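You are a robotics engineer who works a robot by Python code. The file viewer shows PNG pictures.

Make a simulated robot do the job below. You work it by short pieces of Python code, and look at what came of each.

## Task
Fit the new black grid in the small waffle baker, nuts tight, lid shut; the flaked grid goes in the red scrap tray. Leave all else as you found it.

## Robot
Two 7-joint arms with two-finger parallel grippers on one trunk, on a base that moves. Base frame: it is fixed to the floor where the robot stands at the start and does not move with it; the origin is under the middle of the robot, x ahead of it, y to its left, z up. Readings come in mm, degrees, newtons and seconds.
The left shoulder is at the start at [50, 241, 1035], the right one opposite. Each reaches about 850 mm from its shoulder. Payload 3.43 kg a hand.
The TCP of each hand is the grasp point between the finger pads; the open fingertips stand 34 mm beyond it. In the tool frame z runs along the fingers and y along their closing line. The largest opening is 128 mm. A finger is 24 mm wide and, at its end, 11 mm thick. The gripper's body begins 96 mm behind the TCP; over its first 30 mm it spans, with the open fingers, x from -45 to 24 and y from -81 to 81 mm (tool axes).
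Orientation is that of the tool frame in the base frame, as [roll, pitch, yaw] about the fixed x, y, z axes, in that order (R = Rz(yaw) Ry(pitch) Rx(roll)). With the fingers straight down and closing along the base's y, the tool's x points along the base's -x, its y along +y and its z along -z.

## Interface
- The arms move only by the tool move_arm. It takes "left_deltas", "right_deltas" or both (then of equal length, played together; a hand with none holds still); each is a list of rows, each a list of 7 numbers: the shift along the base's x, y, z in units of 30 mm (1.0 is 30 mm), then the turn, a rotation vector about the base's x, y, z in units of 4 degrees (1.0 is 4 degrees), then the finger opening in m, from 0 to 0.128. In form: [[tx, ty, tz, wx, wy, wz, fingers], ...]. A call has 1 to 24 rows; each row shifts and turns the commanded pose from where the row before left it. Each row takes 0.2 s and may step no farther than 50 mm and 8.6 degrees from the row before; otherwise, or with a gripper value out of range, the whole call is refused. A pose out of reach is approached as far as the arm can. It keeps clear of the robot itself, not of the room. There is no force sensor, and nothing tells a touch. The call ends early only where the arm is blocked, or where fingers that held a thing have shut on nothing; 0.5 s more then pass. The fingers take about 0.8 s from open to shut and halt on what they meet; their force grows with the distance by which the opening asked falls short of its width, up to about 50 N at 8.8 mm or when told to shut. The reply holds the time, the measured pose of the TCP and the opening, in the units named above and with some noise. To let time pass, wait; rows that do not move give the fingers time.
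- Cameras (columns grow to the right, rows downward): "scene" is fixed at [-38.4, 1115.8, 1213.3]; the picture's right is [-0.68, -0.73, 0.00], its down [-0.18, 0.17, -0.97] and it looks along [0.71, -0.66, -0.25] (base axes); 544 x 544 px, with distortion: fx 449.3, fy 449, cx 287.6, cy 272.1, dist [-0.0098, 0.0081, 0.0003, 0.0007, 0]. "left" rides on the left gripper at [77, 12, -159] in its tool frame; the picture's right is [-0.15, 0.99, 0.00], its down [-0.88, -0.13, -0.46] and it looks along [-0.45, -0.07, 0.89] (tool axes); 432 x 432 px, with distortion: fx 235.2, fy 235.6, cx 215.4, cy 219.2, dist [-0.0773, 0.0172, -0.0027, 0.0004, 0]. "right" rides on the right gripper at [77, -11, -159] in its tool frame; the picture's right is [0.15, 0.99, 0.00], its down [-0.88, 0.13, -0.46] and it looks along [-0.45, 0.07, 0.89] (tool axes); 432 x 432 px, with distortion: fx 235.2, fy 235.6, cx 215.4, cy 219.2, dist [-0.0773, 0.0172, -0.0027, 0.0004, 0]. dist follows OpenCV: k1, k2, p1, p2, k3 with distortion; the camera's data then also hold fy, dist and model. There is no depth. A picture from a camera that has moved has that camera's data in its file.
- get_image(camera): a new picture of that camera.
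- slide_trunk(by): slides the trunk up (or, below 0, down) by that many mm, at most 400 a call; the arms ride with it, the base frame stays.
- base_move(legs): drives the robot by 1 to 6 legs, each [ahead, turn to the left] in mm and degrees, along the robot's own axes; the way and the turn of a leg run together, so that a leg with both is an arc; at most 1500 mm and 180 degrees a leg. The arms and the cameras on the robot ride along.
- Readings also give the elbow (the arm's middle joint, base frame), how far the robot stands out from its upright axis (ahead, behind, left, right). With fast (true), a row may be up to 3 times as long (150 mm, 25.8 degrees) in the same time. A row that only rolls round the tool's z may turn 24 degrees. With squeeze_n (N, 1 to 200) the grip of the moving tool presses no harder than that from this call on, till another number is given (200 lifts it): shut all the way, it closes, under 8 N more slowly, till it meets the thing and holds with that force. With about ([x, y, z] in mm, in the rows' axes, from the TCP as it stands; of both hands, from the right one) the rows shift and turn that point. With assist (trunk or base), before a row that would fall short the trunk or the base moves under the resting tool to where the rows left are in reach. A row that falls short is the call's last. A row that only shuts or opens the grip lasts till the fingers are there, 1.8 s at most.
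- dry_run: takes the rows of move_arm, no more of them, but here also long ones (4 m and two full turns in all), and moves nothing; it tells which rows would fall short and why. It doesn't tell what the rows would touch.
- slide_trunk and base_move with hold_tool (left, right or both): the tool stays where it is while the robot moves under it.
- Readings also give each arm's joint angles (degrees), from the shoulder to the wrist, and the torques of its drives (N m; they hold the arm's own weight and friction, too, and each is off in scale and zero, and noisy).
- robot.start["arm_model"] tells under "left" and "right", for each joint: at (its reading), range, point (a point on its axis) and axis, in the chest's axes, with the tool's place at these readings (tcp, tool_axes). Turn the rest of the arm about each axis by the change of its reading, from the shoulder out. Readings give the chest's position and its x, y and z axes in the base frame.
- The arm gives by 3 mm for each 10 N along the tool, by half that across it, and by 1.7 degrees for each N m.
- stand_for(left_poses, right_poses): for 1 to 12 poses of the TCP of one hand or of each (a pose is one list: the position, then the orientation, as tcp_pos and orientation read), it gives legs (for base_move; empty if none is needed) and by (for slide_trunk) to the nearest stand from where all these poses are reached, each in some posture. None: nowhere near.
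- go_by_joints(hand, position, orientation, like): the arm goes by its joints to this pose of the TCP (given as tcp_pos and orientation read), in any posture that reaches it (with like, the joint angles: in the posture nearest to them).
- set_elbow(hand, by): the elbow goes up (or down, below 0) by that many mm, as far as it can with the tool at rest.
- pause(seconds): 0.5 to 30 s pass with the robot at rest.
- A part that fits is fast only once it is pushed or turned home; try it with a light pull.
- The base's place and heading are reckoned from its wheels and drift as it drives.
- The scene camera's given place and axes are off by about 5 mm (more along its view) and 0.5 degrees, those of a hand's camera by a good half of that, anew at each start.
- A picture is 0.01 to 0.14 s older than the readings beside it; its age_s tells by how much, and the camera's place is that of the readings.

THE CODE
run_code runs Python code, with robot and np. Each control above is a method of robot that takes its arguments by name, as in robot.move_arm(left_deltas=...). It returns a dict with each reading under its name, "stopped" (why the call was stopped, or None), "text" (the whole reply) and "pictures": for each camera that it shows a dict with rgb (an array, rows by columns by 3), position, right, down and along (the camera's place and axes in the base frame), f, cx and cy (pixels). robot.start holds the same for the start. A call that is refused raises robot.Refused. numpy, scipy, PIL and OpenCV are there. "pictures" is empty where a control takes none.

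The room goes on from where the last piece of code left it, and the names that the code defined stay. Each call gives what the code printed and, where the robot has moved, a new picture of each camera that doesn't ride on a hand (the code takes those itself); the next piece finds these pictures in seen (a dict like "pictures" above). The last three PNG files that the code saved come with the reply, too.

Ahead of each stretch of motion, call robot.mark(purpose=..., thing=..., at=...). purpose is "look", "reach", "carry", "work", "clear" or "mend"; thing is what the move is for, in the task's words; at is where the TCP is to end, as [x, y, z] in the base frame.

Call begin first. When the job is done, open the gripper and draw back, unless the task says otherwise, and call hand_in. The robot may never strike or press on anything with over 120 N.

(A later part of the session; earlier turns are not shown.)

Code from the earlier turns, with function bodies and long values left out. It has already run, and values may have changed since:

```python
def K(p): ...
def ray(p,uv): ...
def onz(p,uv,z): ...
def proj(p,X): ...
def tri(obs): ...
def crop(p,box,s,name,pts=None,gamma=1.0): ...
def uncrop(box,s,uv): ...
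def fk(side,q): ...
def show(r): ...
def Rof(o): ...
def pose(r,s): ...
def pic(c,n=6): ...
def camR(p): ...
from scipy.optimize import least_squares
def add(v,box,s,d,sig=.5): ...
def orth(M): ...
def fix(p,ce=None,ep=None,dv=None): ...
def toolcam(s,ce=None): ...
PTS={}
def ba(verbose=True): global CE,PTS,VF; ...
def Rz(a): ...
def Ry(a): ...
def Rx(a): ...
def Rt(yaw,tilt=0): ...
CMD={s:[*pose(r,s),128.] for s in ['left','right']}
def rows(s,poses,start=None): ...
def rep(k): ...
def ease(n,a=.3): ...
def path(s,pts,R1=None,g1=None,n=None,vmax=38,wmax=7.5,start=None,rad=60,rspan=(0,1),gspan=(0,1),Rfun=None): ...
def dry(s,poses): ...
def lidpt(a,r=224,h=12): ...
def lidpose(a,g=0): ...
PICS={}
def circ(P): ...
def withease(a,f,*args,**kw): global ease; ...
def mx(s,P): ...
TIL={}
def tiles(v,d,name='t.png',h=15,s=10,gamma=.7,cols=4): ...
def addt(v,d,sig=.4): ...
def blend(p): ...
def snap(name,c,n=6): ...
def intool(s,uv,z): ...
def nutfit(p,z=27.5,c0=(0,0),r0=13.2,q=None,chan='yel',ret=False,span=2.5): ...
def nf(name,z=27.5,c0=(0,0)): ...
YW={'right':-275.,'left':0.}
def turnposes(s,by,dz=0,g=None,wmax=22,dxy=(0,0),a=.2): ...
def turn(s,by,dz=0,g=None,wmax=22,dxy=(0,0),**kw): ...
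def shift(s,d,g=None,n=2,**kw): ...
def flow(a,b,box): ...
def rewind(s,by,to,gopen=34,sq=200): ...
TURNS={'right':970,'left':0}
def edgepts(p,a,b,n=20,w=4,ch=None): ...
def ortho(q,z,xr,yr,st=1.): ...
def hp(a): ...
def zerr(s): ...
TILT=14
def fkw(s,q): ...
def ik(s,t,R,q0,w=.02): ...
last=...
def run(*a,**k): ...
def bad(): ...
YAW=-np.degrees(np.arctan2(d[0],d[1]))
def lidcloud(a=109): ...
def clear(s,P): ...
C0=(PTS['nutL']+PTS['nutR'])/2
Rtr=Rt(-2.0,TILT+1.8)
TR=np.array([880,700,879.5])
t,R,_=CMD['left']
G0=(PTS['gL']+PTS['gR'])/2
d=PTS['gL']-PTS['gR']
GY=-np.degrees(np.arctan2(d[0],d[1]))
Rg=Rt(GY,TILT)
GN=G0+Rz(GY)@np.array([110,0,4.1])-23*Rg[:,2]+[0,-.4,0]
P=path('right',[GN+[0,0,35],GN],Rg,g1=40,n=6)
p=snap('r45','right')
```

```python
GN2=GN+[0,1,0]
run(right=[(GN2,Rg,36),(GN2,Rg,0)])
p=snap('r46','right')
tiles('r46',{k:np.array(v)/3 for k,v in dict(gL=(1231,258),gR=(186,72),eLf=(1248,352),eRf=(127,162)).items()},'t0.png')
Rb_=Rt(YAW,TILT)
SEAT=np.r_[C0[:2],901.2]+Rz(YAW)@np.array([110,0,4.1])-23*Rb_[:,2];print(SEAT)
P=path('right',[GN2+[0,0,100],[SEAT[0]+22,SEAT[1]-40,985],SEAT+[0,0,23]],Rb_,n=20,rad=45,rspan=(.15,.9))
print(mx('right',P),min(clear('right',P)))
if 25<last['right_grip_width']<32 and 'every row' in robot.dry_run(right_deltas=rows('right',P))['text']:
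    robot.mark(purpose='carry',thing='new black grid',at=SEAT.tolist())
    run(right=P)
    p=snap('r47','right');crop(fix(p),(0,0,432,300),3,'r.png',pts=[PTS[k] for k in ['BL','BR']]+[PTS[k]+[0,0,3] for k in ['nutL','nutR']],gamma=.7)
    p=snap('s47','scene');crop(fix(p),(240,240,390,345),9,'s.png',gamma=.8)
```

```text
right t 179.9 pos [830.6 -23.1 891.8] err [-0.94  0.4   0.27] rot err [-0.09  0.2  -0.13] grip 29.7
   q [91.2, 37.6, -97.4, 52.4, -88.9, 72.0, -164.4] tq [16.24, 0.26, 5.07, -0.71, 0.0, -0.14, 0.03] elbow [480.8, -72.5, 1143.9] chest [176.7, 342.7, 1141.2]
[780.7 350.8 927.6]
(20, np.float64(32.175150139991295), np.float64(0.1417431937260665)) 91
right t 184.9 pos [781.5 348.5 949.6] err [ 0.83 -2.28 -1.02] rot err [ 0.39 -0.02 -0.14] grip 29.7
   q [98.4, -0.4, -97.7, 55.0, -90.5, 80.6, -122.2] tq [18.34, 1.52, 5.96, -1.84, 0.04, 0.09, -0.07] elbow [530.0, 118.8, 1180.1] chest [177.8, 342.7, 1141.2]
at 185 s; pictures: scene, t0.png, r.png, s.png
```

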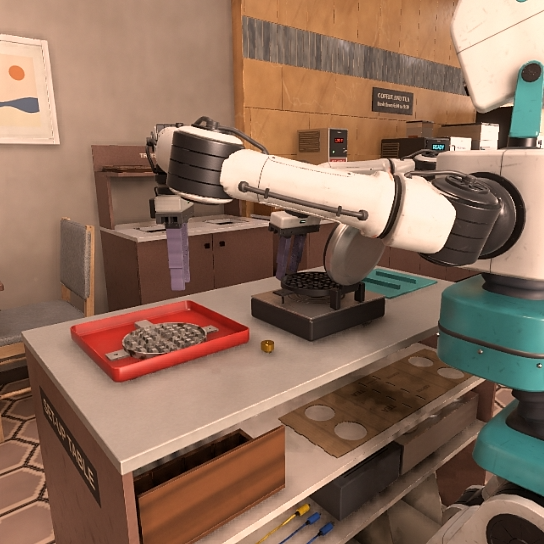

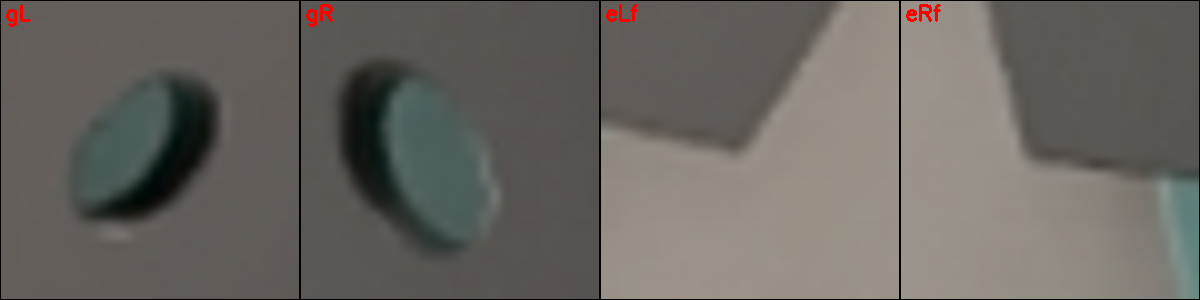

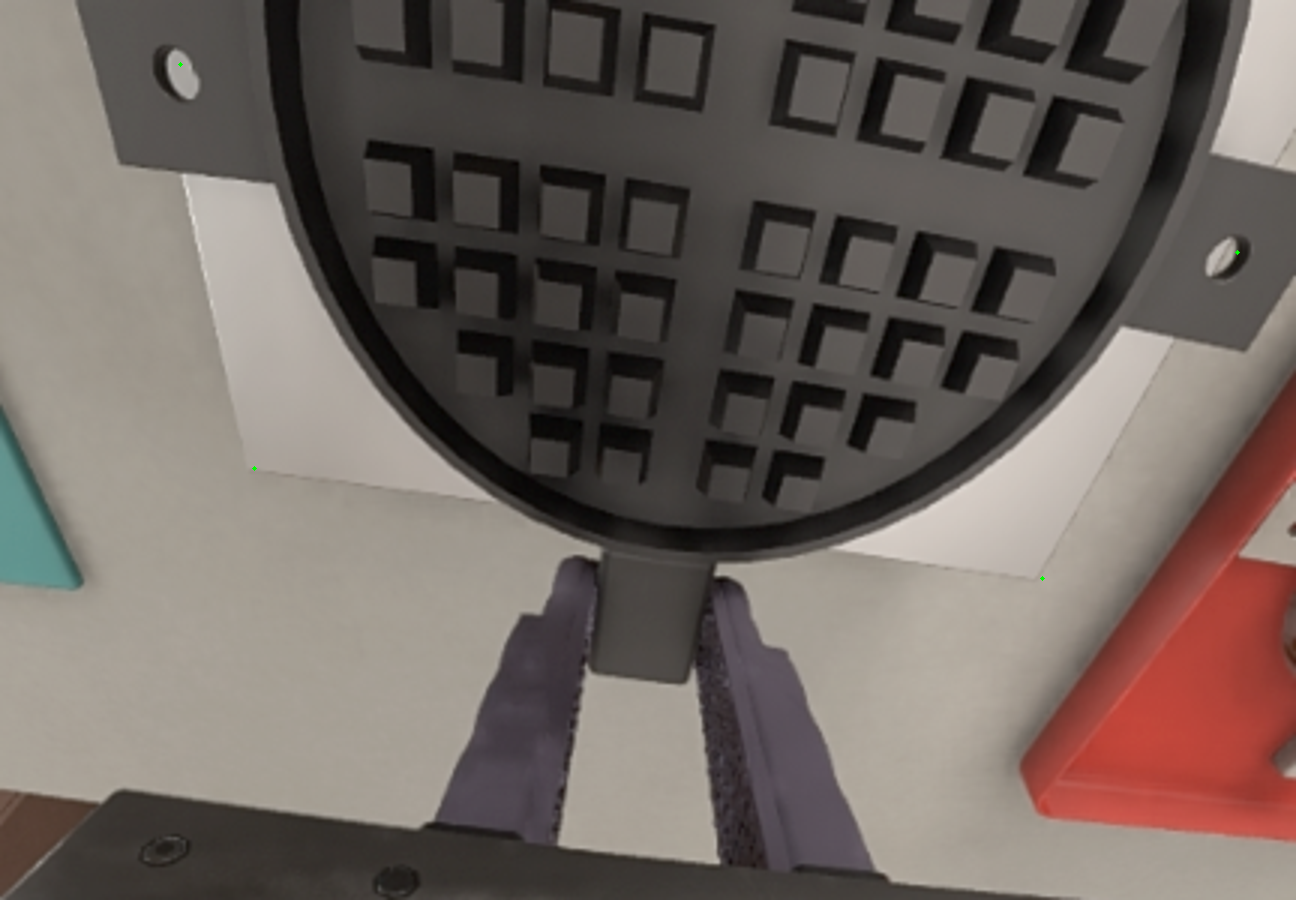

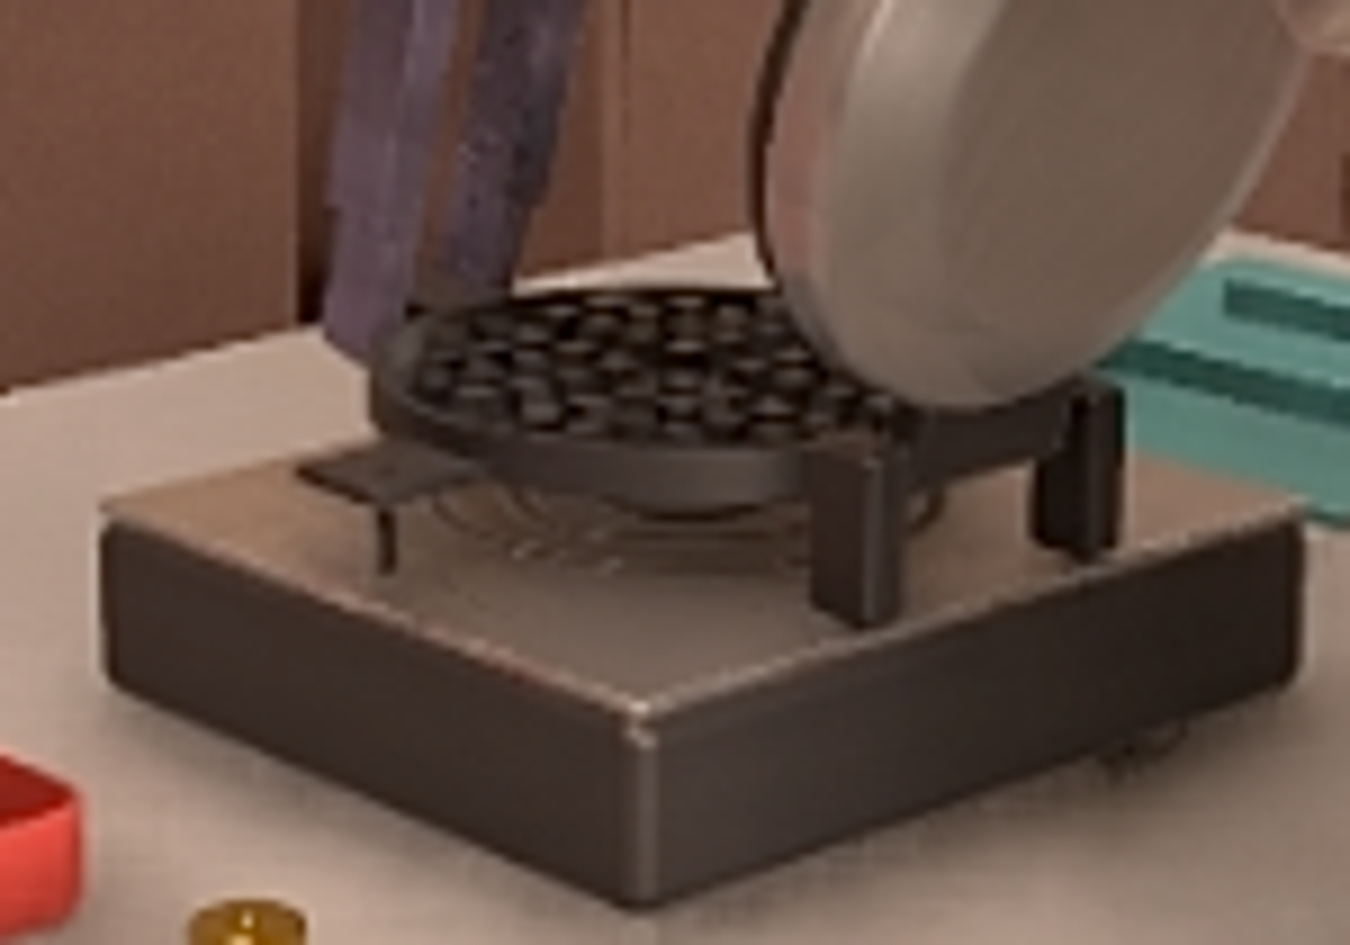

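```python
tiles('r47',{k:np.array(v)/3 for k,v in dict(gL=(1228,258),gR=(178,73),BL=(1040,580),BR=(253,470)).items()},'t0.png')
tiles('r45',{k:np.array(v)/3 for k,v in dict(gL=(1231,258),gR=(186,72),eLf=(1248,352),eRf=(127,162)).items()},'t1.png')
tiles('l39',{k:np.array(v)/3 for k,v in dict(sL=(1165,25),sR=(40,235),BL=(1093,484),BR=(235,604)).items()},'t2.png',gamma=1.1)
```

```text
at 185 s; pictures: t0.png, t1.png, t2.png
```

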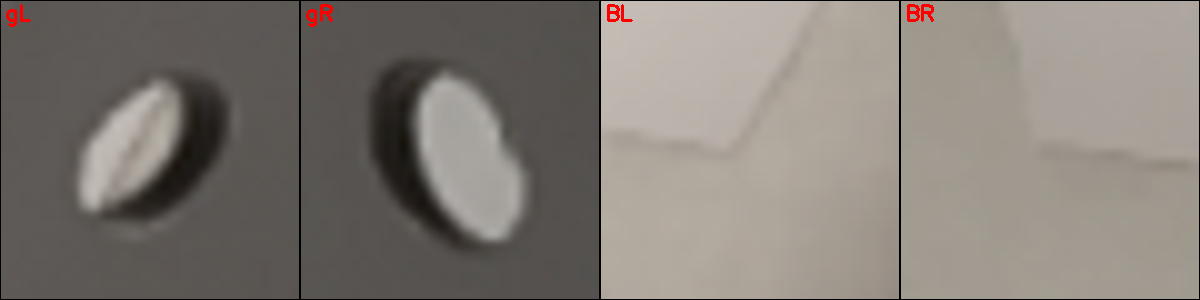

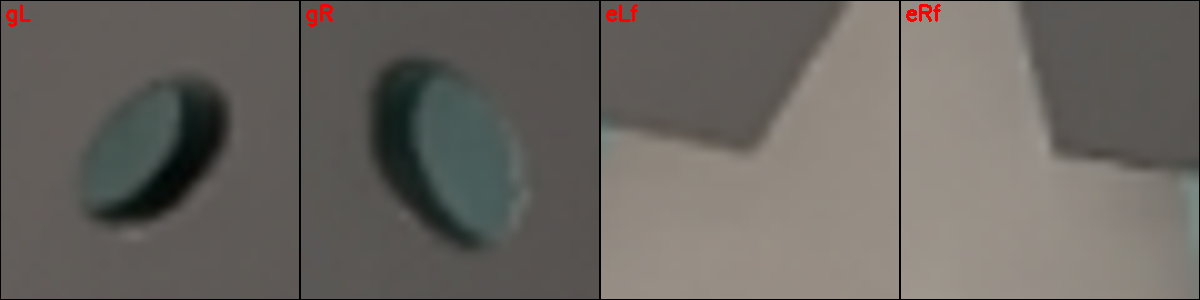

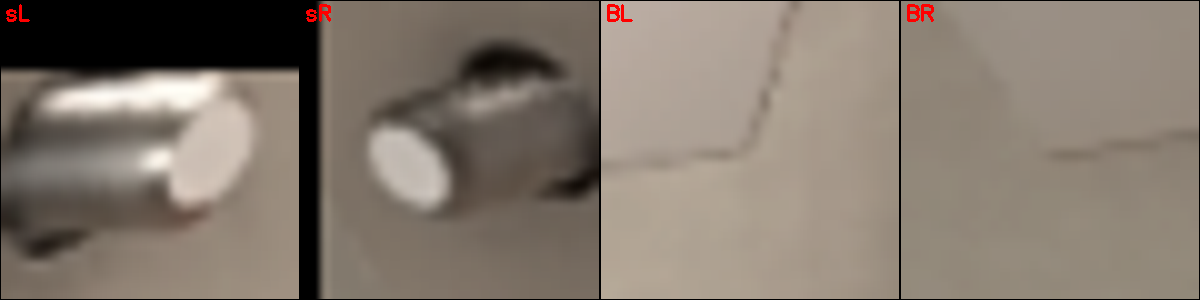

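```python
addt('r47',dict(BL=(731,155),BR=(1035,150)),.3)
addt('r45',dict(gL=(154,151),gR=(447,153),eLf=(752,153),eRf=(1053,155)))
addt('l39',dict(BL=(748,154),BR=(1043,158)),.3)
ba(False)
def tuv(v,k,uv): u0,v0,s=TIL[v][k];return uncrop((u0,v0),s,uv)
for z in (913,914,915):
    a,b_=onz(VF['l39'],tuv('l39','sL',(210,152)),z),onz(VF['l39'],tuv('l39','sR',(409,168)),z);print('studs',a,b_,np.linalg.norm(a-b_))
print(PTS['nutL'],PTS['nutR'],np.linalg.norm(PTS['nutL']-PTS['nutR']),np.linalg.norm(PTS['gL']-PTS['gR']),PTS['BL'],PTS['BR'])
for z in (922,923,924):
    a,b_=onz(VF['r47'],tuv('r47','gL',(153,150)),z),onz(VF['r47'],tuv('r47','gR',(447,155)),z);print('holes',a,b_,np.linalg.norm(a-b_))
# rigid transfer from the pick-up picture
q0_=fix(PICS['r46']);q1_=VF['r47']
for k,uv in dict(gL=(144,148),gR=(417,157)).items():
    X=onz(q0_,tuv('r46',k,uv),PTS[k][2]);print(k,X,camR(q1_)@camR(q0_).T@(X-q0_['position'])+q1_['position'])
print(VF['r47']['position']-fix(PICS['r47'])['position'])
```

```text
studs [680.6 460.5 913. ] [671.7 250.  913. ] 210.66350721952062
studs [680.5 459.9 914. ] [671.7 250.8 914. ] 209.25987544953352
studs [680.5 459.2 915. ] [671.7 251.6 915. ] 207.8562436795464
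[680.8 458.9 921.8] [672.  251.1 921.8] 207.96016124442374 208.33404566915192 [779.  473.5 897.1] [768.3 228.1 897.2]
holes [681.5 461.1 922. ] [672.7 250.  922. ] 211.27238154710255
holes [681.4 460.3 923. ] [672.7 250.5 923. ] 209.96780512688557
holes [681.3 459.6 924. ] [672.6 251.1 924. ] 208.66322870666866
gL [727.9  83.1 865.8] [681.1 459.5 924.1]
gR [ 725.1 -126.4  865.7] [672.8 250.1 922.2]
[-0.3  0.9 -0.1]
at 185 s; pictures: none, as the robot has not moved
```

```python
t,R,_=CMD['right'];R2=Rx(-.3)@R;t1=t+[-.7,.6,-1.5]
P=[(t1,R2,0)]+path('right',[t1+[0,0,-9]],n=4,start=(t1,R2,0))
run(right=P)
p=snap('r48','right');crop(fix(p),(0,0,432,300),3,'r.png',pts=[PTS[k] for k in ['BL','BR']],gamma=.7)
tiles('r48',{k:np.array(v)/3 for k,v in dict(gL=(1228,258),gR=(178,73)).items()},'t0.png')
```

```text
right t 186.1 pos [779.4 351.4 940.4] err [-0.57  0.02  0.28] rot err [-0.29 -0.08 -0.09] grip 29.7
   q [97.6, -1.0, -98.4, 54.8, -91.1, 80.3, -121.9] tq [17.97, 1.67, 6.4, -1.01, -0.13, 0.08, 0.0] elbow [530.8, 122.8, 1177.4] chest [177.9, 342.8, 1141.2]
at 186 s; pictures: scene, r.png, t0.png
```

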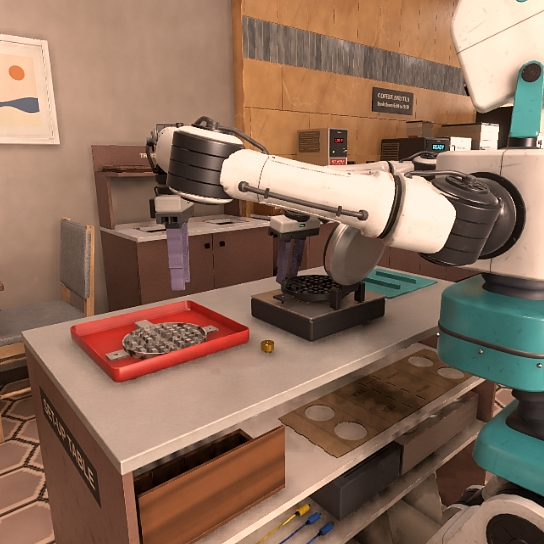

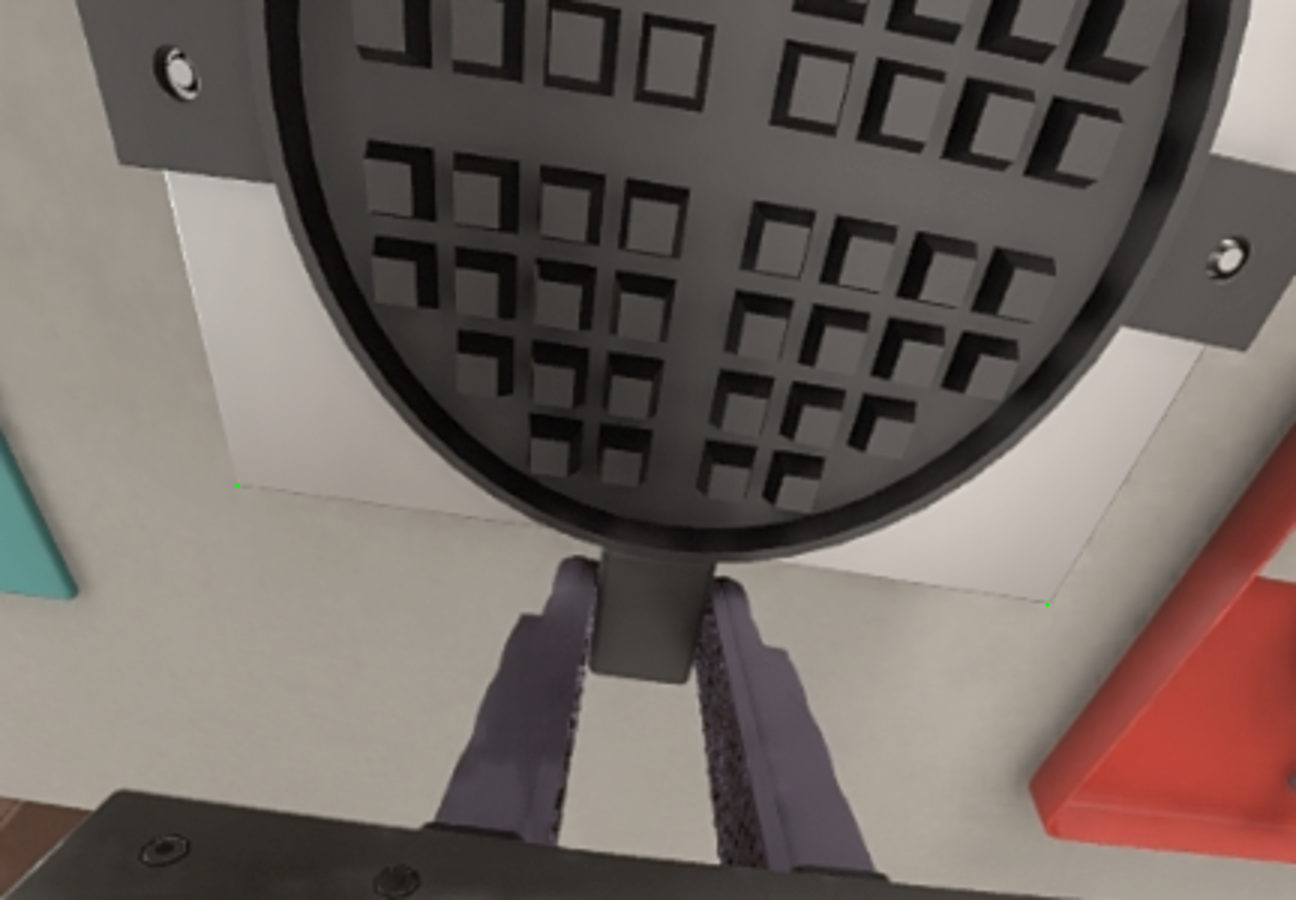

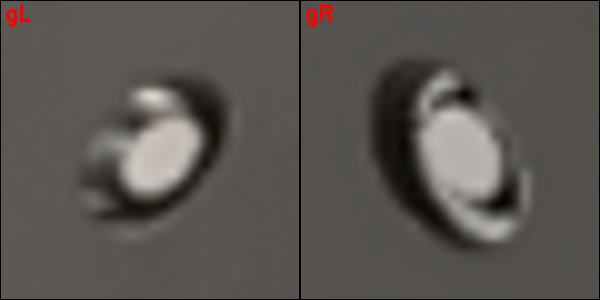

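```python
t,R,_=CMD['right']
run(right=path('right',[t+[0,0,-13.6]],Rx(.3)@R,n=4))
p=snap('r49','right')
t,R,_=CMD['right']
robot.mark(purpose='clear',thing='new black grid',at=(t+[0,0,70]).tolist())
run(right=[(t,R,46)])
p=snap('r50','right');crop(fix(p),(0,0,432,300),3,'r.png',pts=[PTS[k] for k in ['BL','BR','oL','oR']],gamma=.7)
p=snap('s50','scene');crop(fix(p),(240,240,390,345),9,'s.png',gamma=.8)
```

```text
right t 187.4 pos [780.4 350.8 927.8] err [ 0.43 -0.58  1.28] rot err [0.01 0.2  0.06] grip 29.7
   q [96.4, -0.7, -98.7, 55.1, -91.5, 79.0, -121.7] tq [15.54, 0.69, 6.13, -0.52, 0.55, 0.4, 0.01] elbow [531.8, 120.3, 1171.4] chest [177.9, 342.9, 1141.2]
right t 188.1 pos [781.1 351.1 927.5] err [ 1.13 -0.28  0.98] rot err [-0.   -0.1  -0.04] grip 45.3
   q [96.4, -0.5, -98.8, 55.5, -91.7, 78.7, -121.4] tq [15.01, 1.59, 4.51, -0.19, 0.31, 0.83, 0.05] elbow [534.3, 120.7, 1173.3] chest [177.7, 342.9, 1141.2]
at 188 s; pictures: scene, r.png, s.png
```

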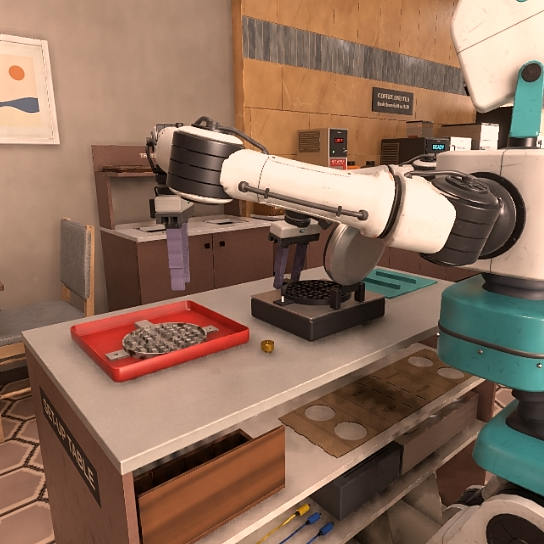

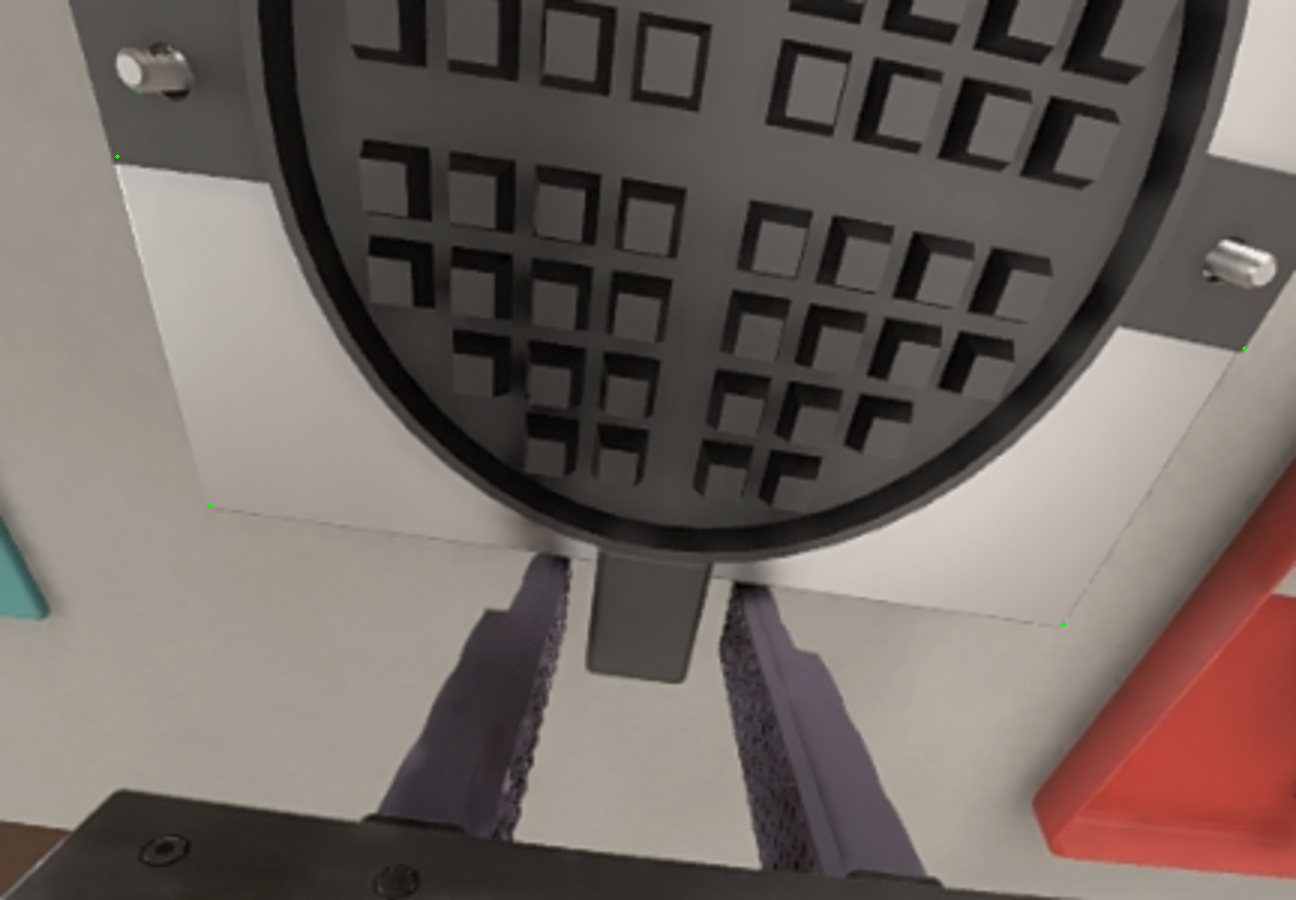

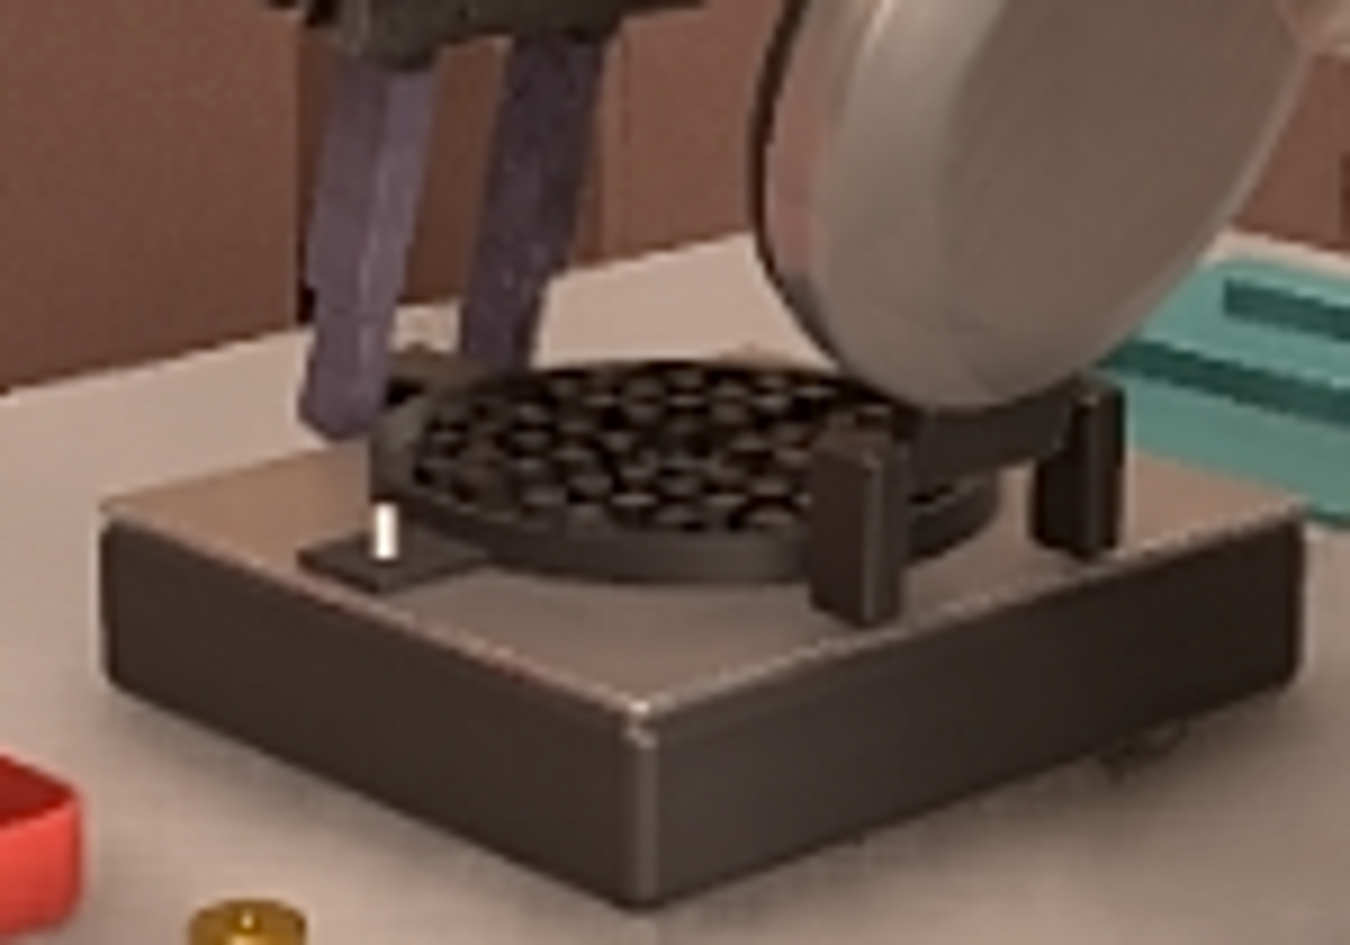

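```python
t=CMD['right'][0];PR=np.array([625.3,168.2,884.3])
P=path('right',[t+[-5,0,75],PR+[8,8,100],PR+[0,0,28]],Rt(42),42,n=15,rspan=(.12,.92),rad=40)
print(mx('right',P),min(clear('right',P)));txt=robot.dry_run(right_deltas=rows('right',P))['text'];print(txt)
if 'every row' in txt and min(clear('right',P))>15:
    robot.mark(purpose='reach',thing='right nut',at=PR.tolist())
    run(right=P);YW['right']=42
    p=snap('r51','right');zz=p['t'][2]-858;o,h=nf('r51',zz);crop(p,(165,155,265,245),8,'r.png',gamma=.9)
    print(p['t']+p['R']@np.r_[o[0],zz],CMD['right'][0]+CMD['right'][1]@np.r_[o[0],zz])
```

```text
(15, np.float64(31.617747917294572), np.float64(5.280858692495041)) 41
every row is in reach
right t 191.8 pos [624.1 167.9 912.5] err [-1.2 -0.3  0.2] rot err [ 0.   0.  -0.1] grip 42.5
   q [96.1, 40.8, -96.4, 104.4, -86.1, 86.5, -159.4] tq [13.41, 0.62, 6.7, -0.48, 0.07, 0.19, 0.05] elbow [467.7, -90.1, 1165.6] chest [176.9, 343.3, 1142.2]
r51 outer ([-0.55, -0.16], 26.29, array([215.1, 193.2])) hole ([-0.77, -0.15], 6.29, array([215. , 193.4]))
[624.6 168.1 858. ] [625.8 168.4 857.8]
at 192 s; pictures: scene, r.png
```

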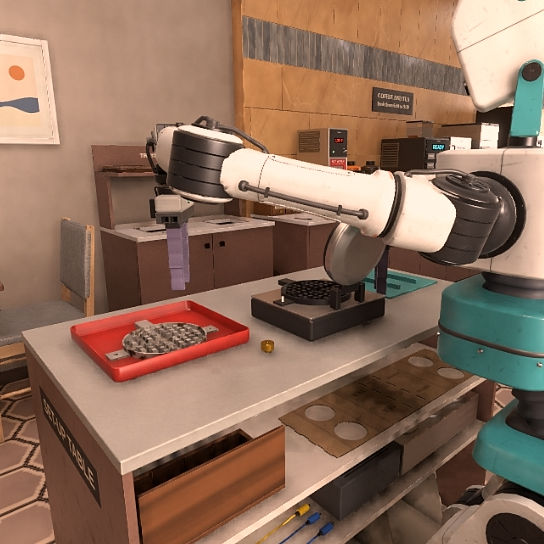

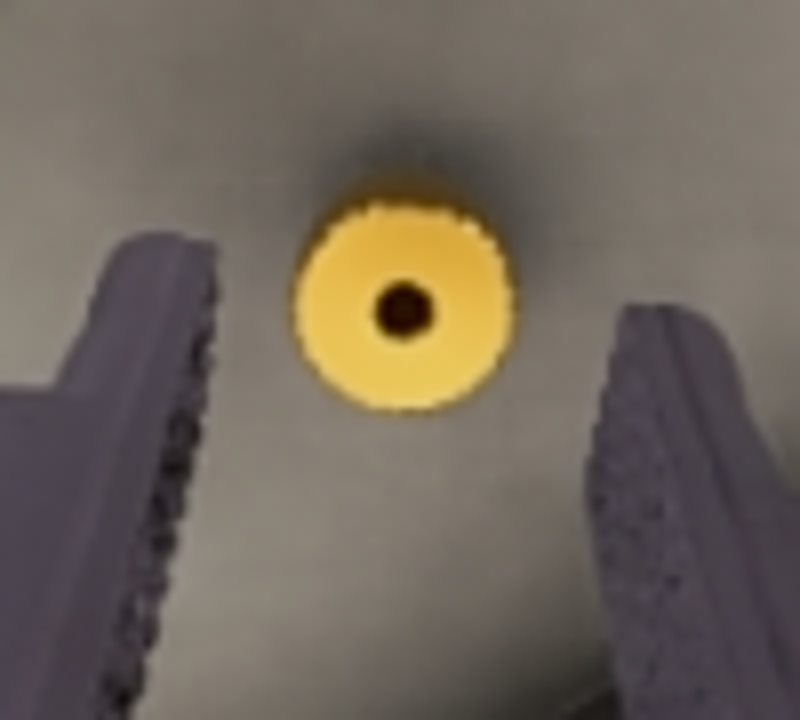

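```python
PR=np.array([625.6,168.3,884.3]);R=Rt(42)
P=path('right',[PR],g1=34,n=4);run(right=P+[P[-1],(PR,R,0)],squeeze_n=200)
p=snap('r52','right');nf('r52',26.3)
if 23<last['right_grip_width']<28:
    robot.mark(purpose='carry',thing='right nut',at=[671.8,251.1,952])
    P=path('right',[[PR[0],PR[1],982],[671.8,251.1,988],[671.8,251.1,965]],n=12,rad=20)
    run(right=P)
    p=snap('r53','right');nf('r53',26.3)
    crop(fix(p),(0,0,432,300),3,'r.png',pts=[PTS[k] for k in ['FR','BR']],gamma=.7)
    for v,n in [('r53','t0.png'),('r23','t1.png')]:
        q=fix(PICS[v]);d={k:proj(q,PTS[k])[0] for k in ['FR','BR','pR']};d['nut']=(215,205);tiles(v,d,n)
```

```text
right t 193.6 pos [625.3 168.1 884.5] err [-0.3 -0.2  0.2] rot err [ 0.01  0.14 -0.1 ] grip 25.7
   q [93.2, 40.6, -97.8, 104.1, -89.0, 83.9, -159.4] tq [13.75, -0.2, 6.14, 0.03, 0.05, 0.2, -0.02] elbow [469.8, -89.8, 1151.3] chest [176.9, 343.3, 1142.2]
r52 outer ([-0.64, 0.02], 26.09, array([215.2, 205.1])) hole ([-0.67, 0.03], 6.54, array([215.2, 205.1]))
right t 196.3 pos [671.9 252.4 965.8] err [0.1 1.3 0.8] rot err [-0.07  0.07 -0.1 ] grip 25.7
   q [99.8, 22.7, -92.9, 85.4, -81.1, 91.6, -160.0] tq [14.97, 0.87, 6.55, -0.68, 0.04, 0.12, -0.06] elbow [517.2, -4.3, 1188.9] chest [176.9, 343.4, 1142.2]
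r53 outer ([-0.72, 0.05], 26.06, array([215.2, 205.2])) hole ([-0.67, 0.02], 6.45, array([215.2, 205.1]))
at 196 s; pictures: scene, r.png, t0.png, t1.png
```

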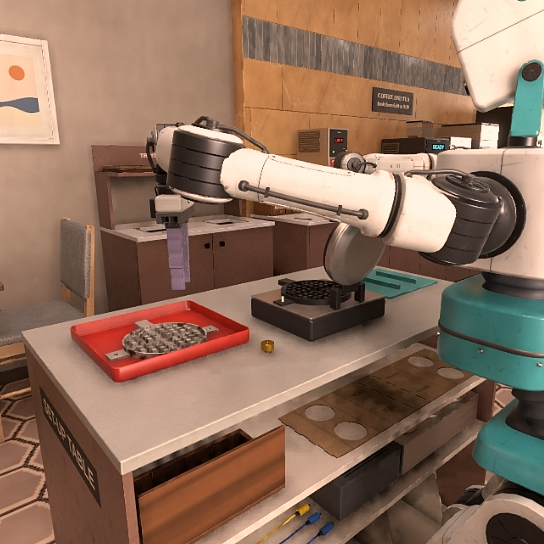

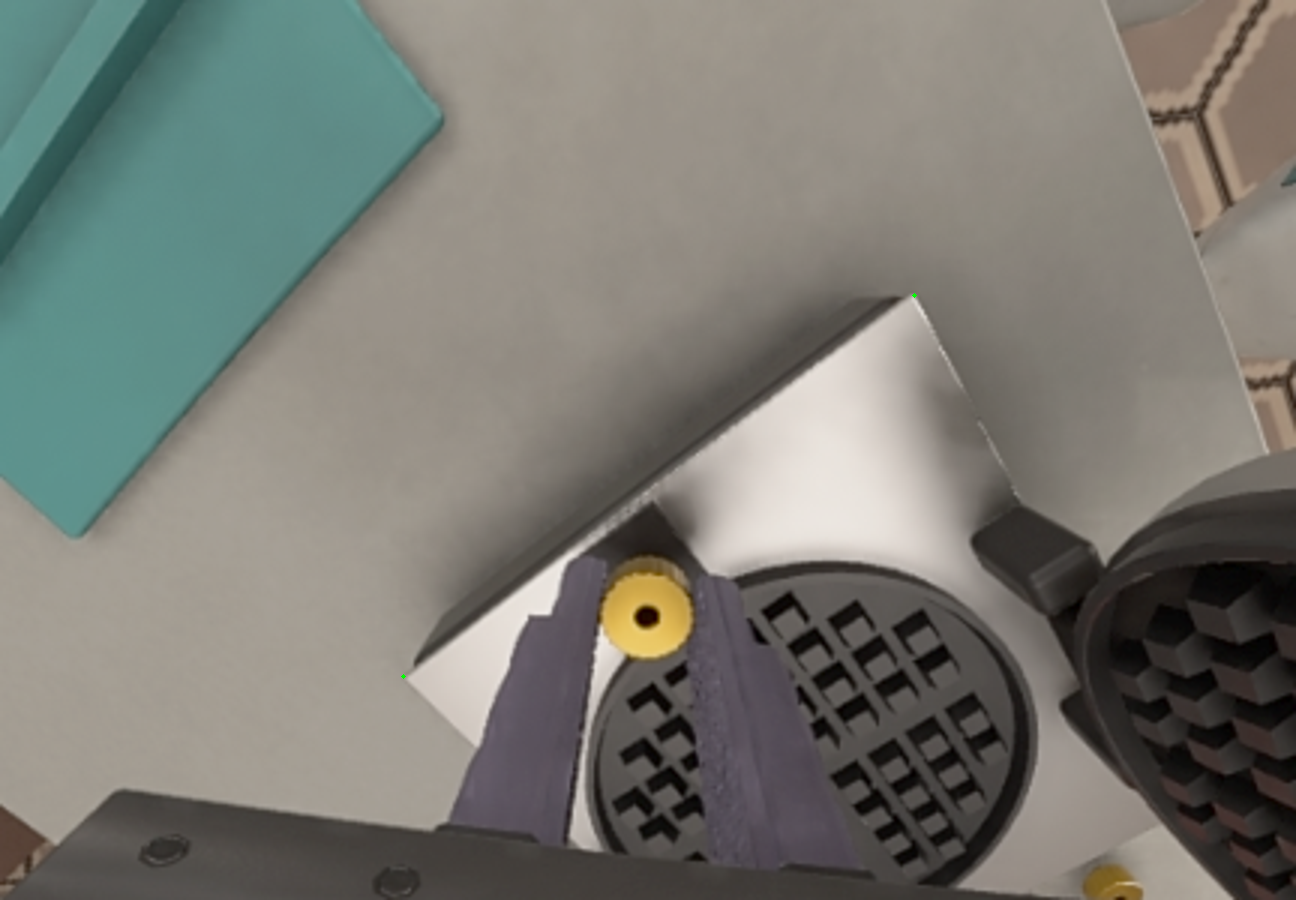

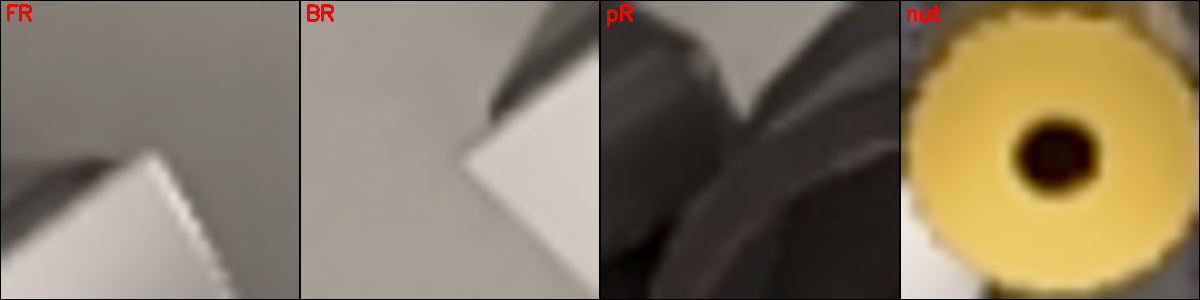

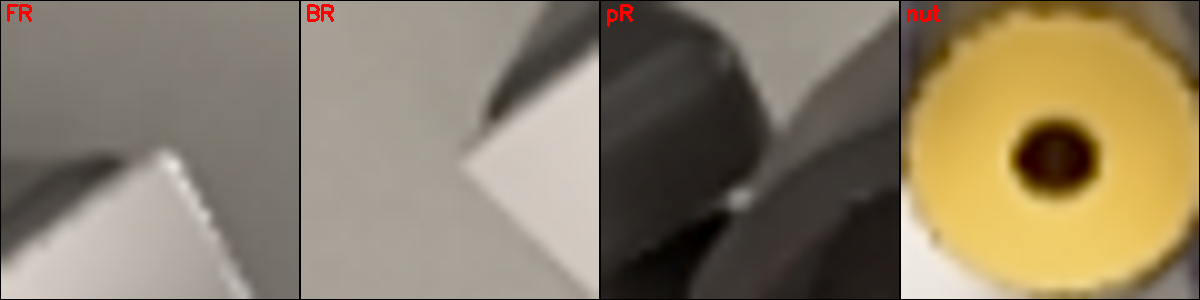

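```python
def locate(v,d):
    p=PICS[v];q=fix(p);uv=np.array([tuv(v,k,x) for k,x in d.items()]);X=np.array([PTS[k] for k in d])
    def f(x):
        Y=(X-p['t']-x[:3])@Rz(x[3])+p['t'];return np.r_[(proj(q,Y)-uv).ravel(),x*.02]
    return least_squares(f,np.zeros(4)).x
def nutworld(v,d,z):
    x=locate(v,d);p=PICS[v];q=fix(p);o=nutfit(p,z);h=nutfit(p,z,o[0],3.6,chan='hole',span=1.2);c=(np.array(o[0])+h[0])/2
    tc=toolcam(p['cam']);Rw=camR(q)@camR(tc).T
    W=[Rw@(np.r_[c,zz]-tc['position'])+q['position']+x[:3] for zz in (z,z+20)]
    with np.printoptions(precision=2): print(v,'corr',x,'inhand',c,'top',W[0],'bottom',W[1])
    return W[1]
a=nutworld('r53',dict(FR=(153,148),BR=(459,163)),26.3)
b_=nutworld('r23',dict(FR=(168,146),BR=(459,166)),25.6)
print(b_-a)
```

```text
r53 corr [-0.01 -0.12 -0.24 -0.48] inhand [-0.7   0.04] top [671.81 252.89 939.49] bottom [671.79 252.89 919.49]
r23 corr [ 0.91 -0.36 -1.91 -0.54] inhand [-0.55 -0.01] top [672.31 251.09 930.27] bottom [672.32 251.06 910.27]
[ 0.5 -1.8 -9.2]
at 196 s; pictures: none, as the robot has not moved
```

```python
shift('right',[.4,-1.5,-3],n=2)
p=snap('r54','right')
q=fix(p);d={k:proj(q,PTS[k])[0] for k in ['FR','BR']};tiles('r54',d,'t0.png')
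```

```text
right t 197.1 pos [673.1 250.2 961.3] err [ 0.9  0.6 -0.7] rot err [-0.07  0.07 -0.1 ] grip 25.7
   q [99.4, 23.0, -93.0, 85.5, -81.4, 91.3, -160.2] tq [14.94, 0.86, 6.59, -0.47, 0.0, 0.12, 0.03] elbow [513.9, -7.0, 1187.8] chest [176.9, 343.3, 1142.2]
at 197 s; pictures: scene, t0.png
```

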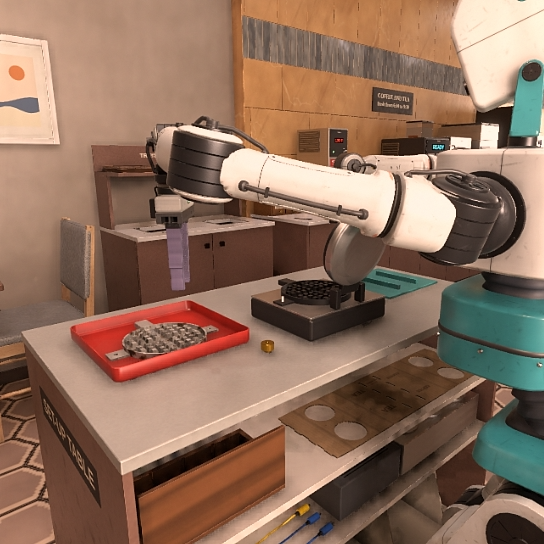

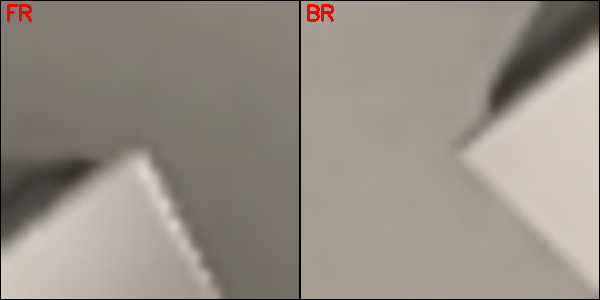

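```python
STR=b_.copy()
a=nutworld('r54',dict(FR=(141,146),BR=(457,157)),26.3);d=STR-a;print(d)
if np.linalg.norm(d[:2])<.8:
    shift('right',[d[0]*.7,d[1]*.7,-5.5],n=3)
    p=snap('r55','right');nf('r55',26.3)
    q=fix(p);d={k:proj(q,PTS[k])[0] for k in ['FR','BR']};d['nut']=(215,205);tiles('r55',d,'t0.png')
```

```text
r54 corr [-0.26  0.56  0.22 -0.5 ] inhand [-0.71  0.03] top [672.98 251.09 935.32] bottom [672.95 251.08 915.32]
[-0.6 -0.  -5.1]
right t 198.1 pos [670.5 250.4 956.9] err [-1.26  0.81  0.4 ] rot err [ 0.01  0.14 -0.1 ] grip 25.7
   q [99.8, 23.0, -94.6, 85.8, -80.9, 90.0, -160.2] tq [14.7, 1.43, 6.4, -0.53, -0.08, 0.14, 0.1] elbow [512.4, -3.9, 1190.0] chest [176.9, 343.3, 1142.0]
r55 outer ([-0.59, 0.1], 26.04, array([215.3, 205.1])) hole ([-0.69, 0.06], 6.53, array([215.2, 205.2]))
at 198 s; pictures: scene, t0.png
```

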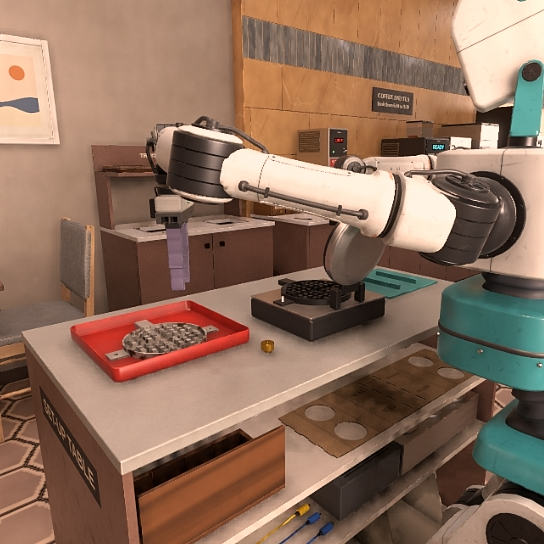

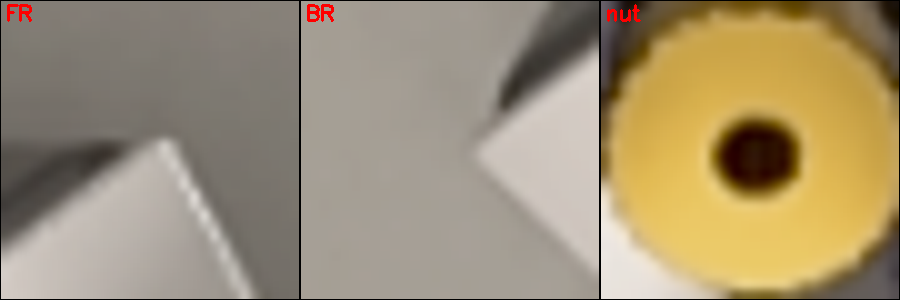

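```python
nutworld('r55',dict(FR=(165,135),BR=(472,155)),26.3)
run(right=path('right',[[671.9,250.2,950.2]],n=3))
robot.mark(purpose='work',thing='right nut',at=[671.8,250.9,948.5])
turn('right',-330,-1.0,dxy=(-.1,.7));TURNS['right']=330
p=snap('r56','right');nf('r56',26.3);crop(p,(165,155,265,245),8,'r.png',gamma=.9)
q=fix(p);d={k:proj(q,PTS[k])[0] for k in ['FR','BR']};tiles('r56',d,'t0.png')
```

```text
r55 corr [ 1.41 -0.1   0.3  -0.51] inhand [-0.64  0.08] top [672.22 250.67 930.63] bottom [672.17 250.68 910.63]
right t 198.9 pos [671.6 250.3 952. ] err [-0.3  0.1  1.8] rot err [ 0.01  0.14 -0.1 ] grip 25.7
   q [99.3, 23.0, -94.8, 85.9, -81.3, 89.5, -160.1] tq [13.88, 1.55, 6.1, -1.45, -0.14, 0.13, -0.04] elbow [513.4, -3.6, 1188.1] chest [176.7, 343.5, 1142.1]
right t 203.0 pos [671.4 251.3 950.1] err [-0.4  0.4  0.9] rot err [ 0.13 -0.25 -0.  ] grip 25.7
   q [116.0, 18.5, -119.1, 86.3, -63.0, 72.9, 164.8] tq [13.61, 1.37, 3.25, -1.96, -0.4, 0.47, 0.06] elbow [494.5, 15.3, 1264.7] chest [176.5, 343.6, 1142.2]
r56 outer ([-0.69, 0.07], 26.1, array([215.2, 205.2])) hole ([-0.72, 0.04], 6.52, array([215.2, 205.2]))
at 203 s; pictures: scene, r.png, t0.png
```

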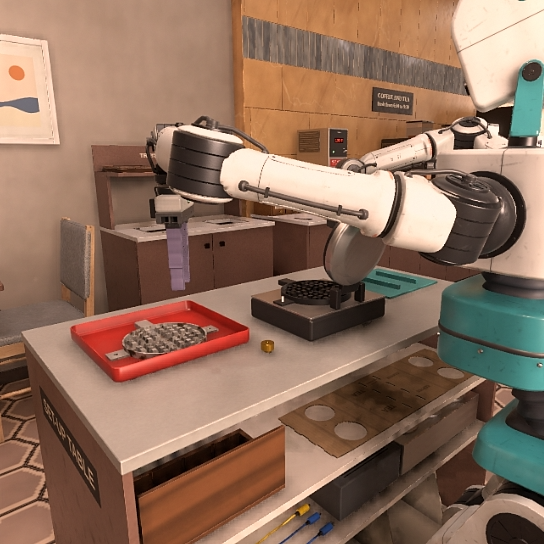

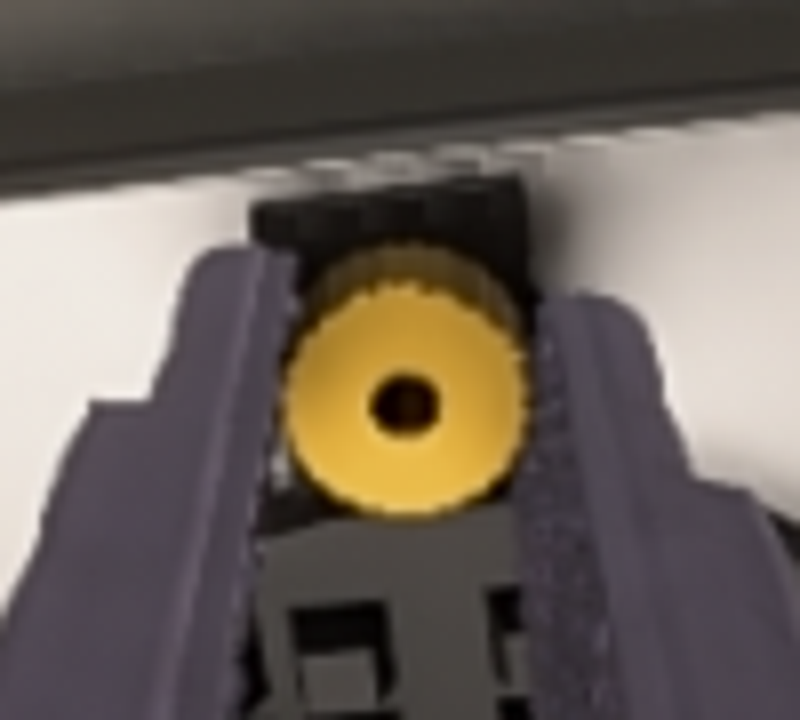

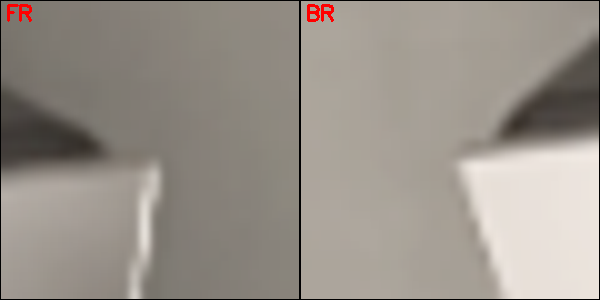

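```python
def tq7(s): return last[s+'_joint torques'][6]
for i in range(3):
    rewind('right',42-YW['right'],[671.9,250.6,950.3-.5*i],sq=25)
    if bad(): break
    turn('right',-327,-1.0,dxy=(-.1,.3));TURNS['right']+=327
    n='r57_%d'%i;p=snap(n,'right');nf(n,26.8);crop(p,(165,155,265,245),8,'r%d.png'%i,gamma=.9)
    if bad() or abs(tq7('right'))>.25: break
print(TURNS,YW)
```

```text
right t 208.6 pos [671.4 250.6 948.9] err [-0.5  0.  -1.4] rot err [-0.07  0.07  0.  ] grip 26.1
   q [98.8, 23.0, -94.3, 85.8, -81.7, 89.8, -160.2] tq [15.22, 0.8, 5.99, -2.0, -0.58, 0.32, -0.01] elbow [514.9, -5.2, 1183.0] chest [176.7, 343.5, 1141.7]
right t 212.7 pos [671.4 250.3 948. ] err [-0.4 -0.6 -1.3] rot err [-0.03 -0.1   0.  ] grip 26.1
   q [114.6, 18.8, -117.4, 86.0, -64.6, 74.3, 162.3] tq [15.09, 2.21, 4.85, -2.95, -0.43, 0.29, 0.03] elbow [499.4, 13.5, 1257.7] chest [176.8, 343.3, 1142.1]
r57_0 outer ([-1.45, 0.18], 26.33, array([215.2, 205.8])) hole ([-1.33, 0.09], 6.67, array([215.1, 205.6]))
right t 217.8 pos [671.5 251.4 949.2] err [-0.4  0.8 -0.6] rot err [ 0.13 -0.15  0.1 ] grip 26.7
   q [98.2, 23.3, -93.7, 86.4, -82.6, 89.9, -159.9] tq [15.47, 0.95, 6.35, -1.58, -0.52, 0.28, -0.09] elbow [514.9, -4.0, 1181.4] chest [176.1, 344.3, 1141.7]
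right t 221.9 pos [672.2 251.2 948.2] err [ 0.4  0.3 -0.6] rot err [-0.27 -0.24 -0.1 ] grip 26.6
   q [114.7, 18.7, -117.5, 86.2, -64.7, 74.2, 162.6] tq [13.25, 0.52, 4.81, -1.89, 0.18, 0.31, 0.05] elbow [499.0, 16.9, 1258.0] chest [176.1, 344.1, 1141.6]
r57_1 outer ([-1.67, 0.11], 26.3, array([215.1, 206. ])) hole ([-1.29, 0.11], 6.55, array([215.2, 205.6]))
right t 227.3 pos [672.  251.5 948.3] err [ 0.1  0.9 -1. ] rot err [ 0.06 -0.22  0.1 ] grip 26.7
   q [98.3, 23.3, -93.8, 86.4, -82.5, 89.8, -159.9] tq [15.1, 1.99, 5.96, -1.24, -0.38, 0.69, -0.02] elbow [511.7, -7.8, 1179.9] chest [177.2, 343.1, 1140.6]
right t 231.6 pos [671.  251.2 946.2] err [-0.8  0.3 -2.1] rot err [ 0.39 -0.1  -0.1 ] grip 26.7
   q [114.3, 19.3, -117.0, 86.2, -64.9, 74.2, 162.4] tq [14.41, 2.4, 4.18, -2.37, -0.42, 0.67, 0.04] elbow [501.5, 10.3, 1253.8] chest [177.1, 343.1, 1140.2]
r57_2 outer ([-1.15, 0.28], 26.59, array([215.4, 205.5])) hole ([-1.11, 0.1], 6.79, array([215.2, 205.4]))
{'right': 1311, 'left': 1626} {'right': -285, 'left': 50}
at 232 s; pictures: scene, r0.png, r1.png, r2.png
```

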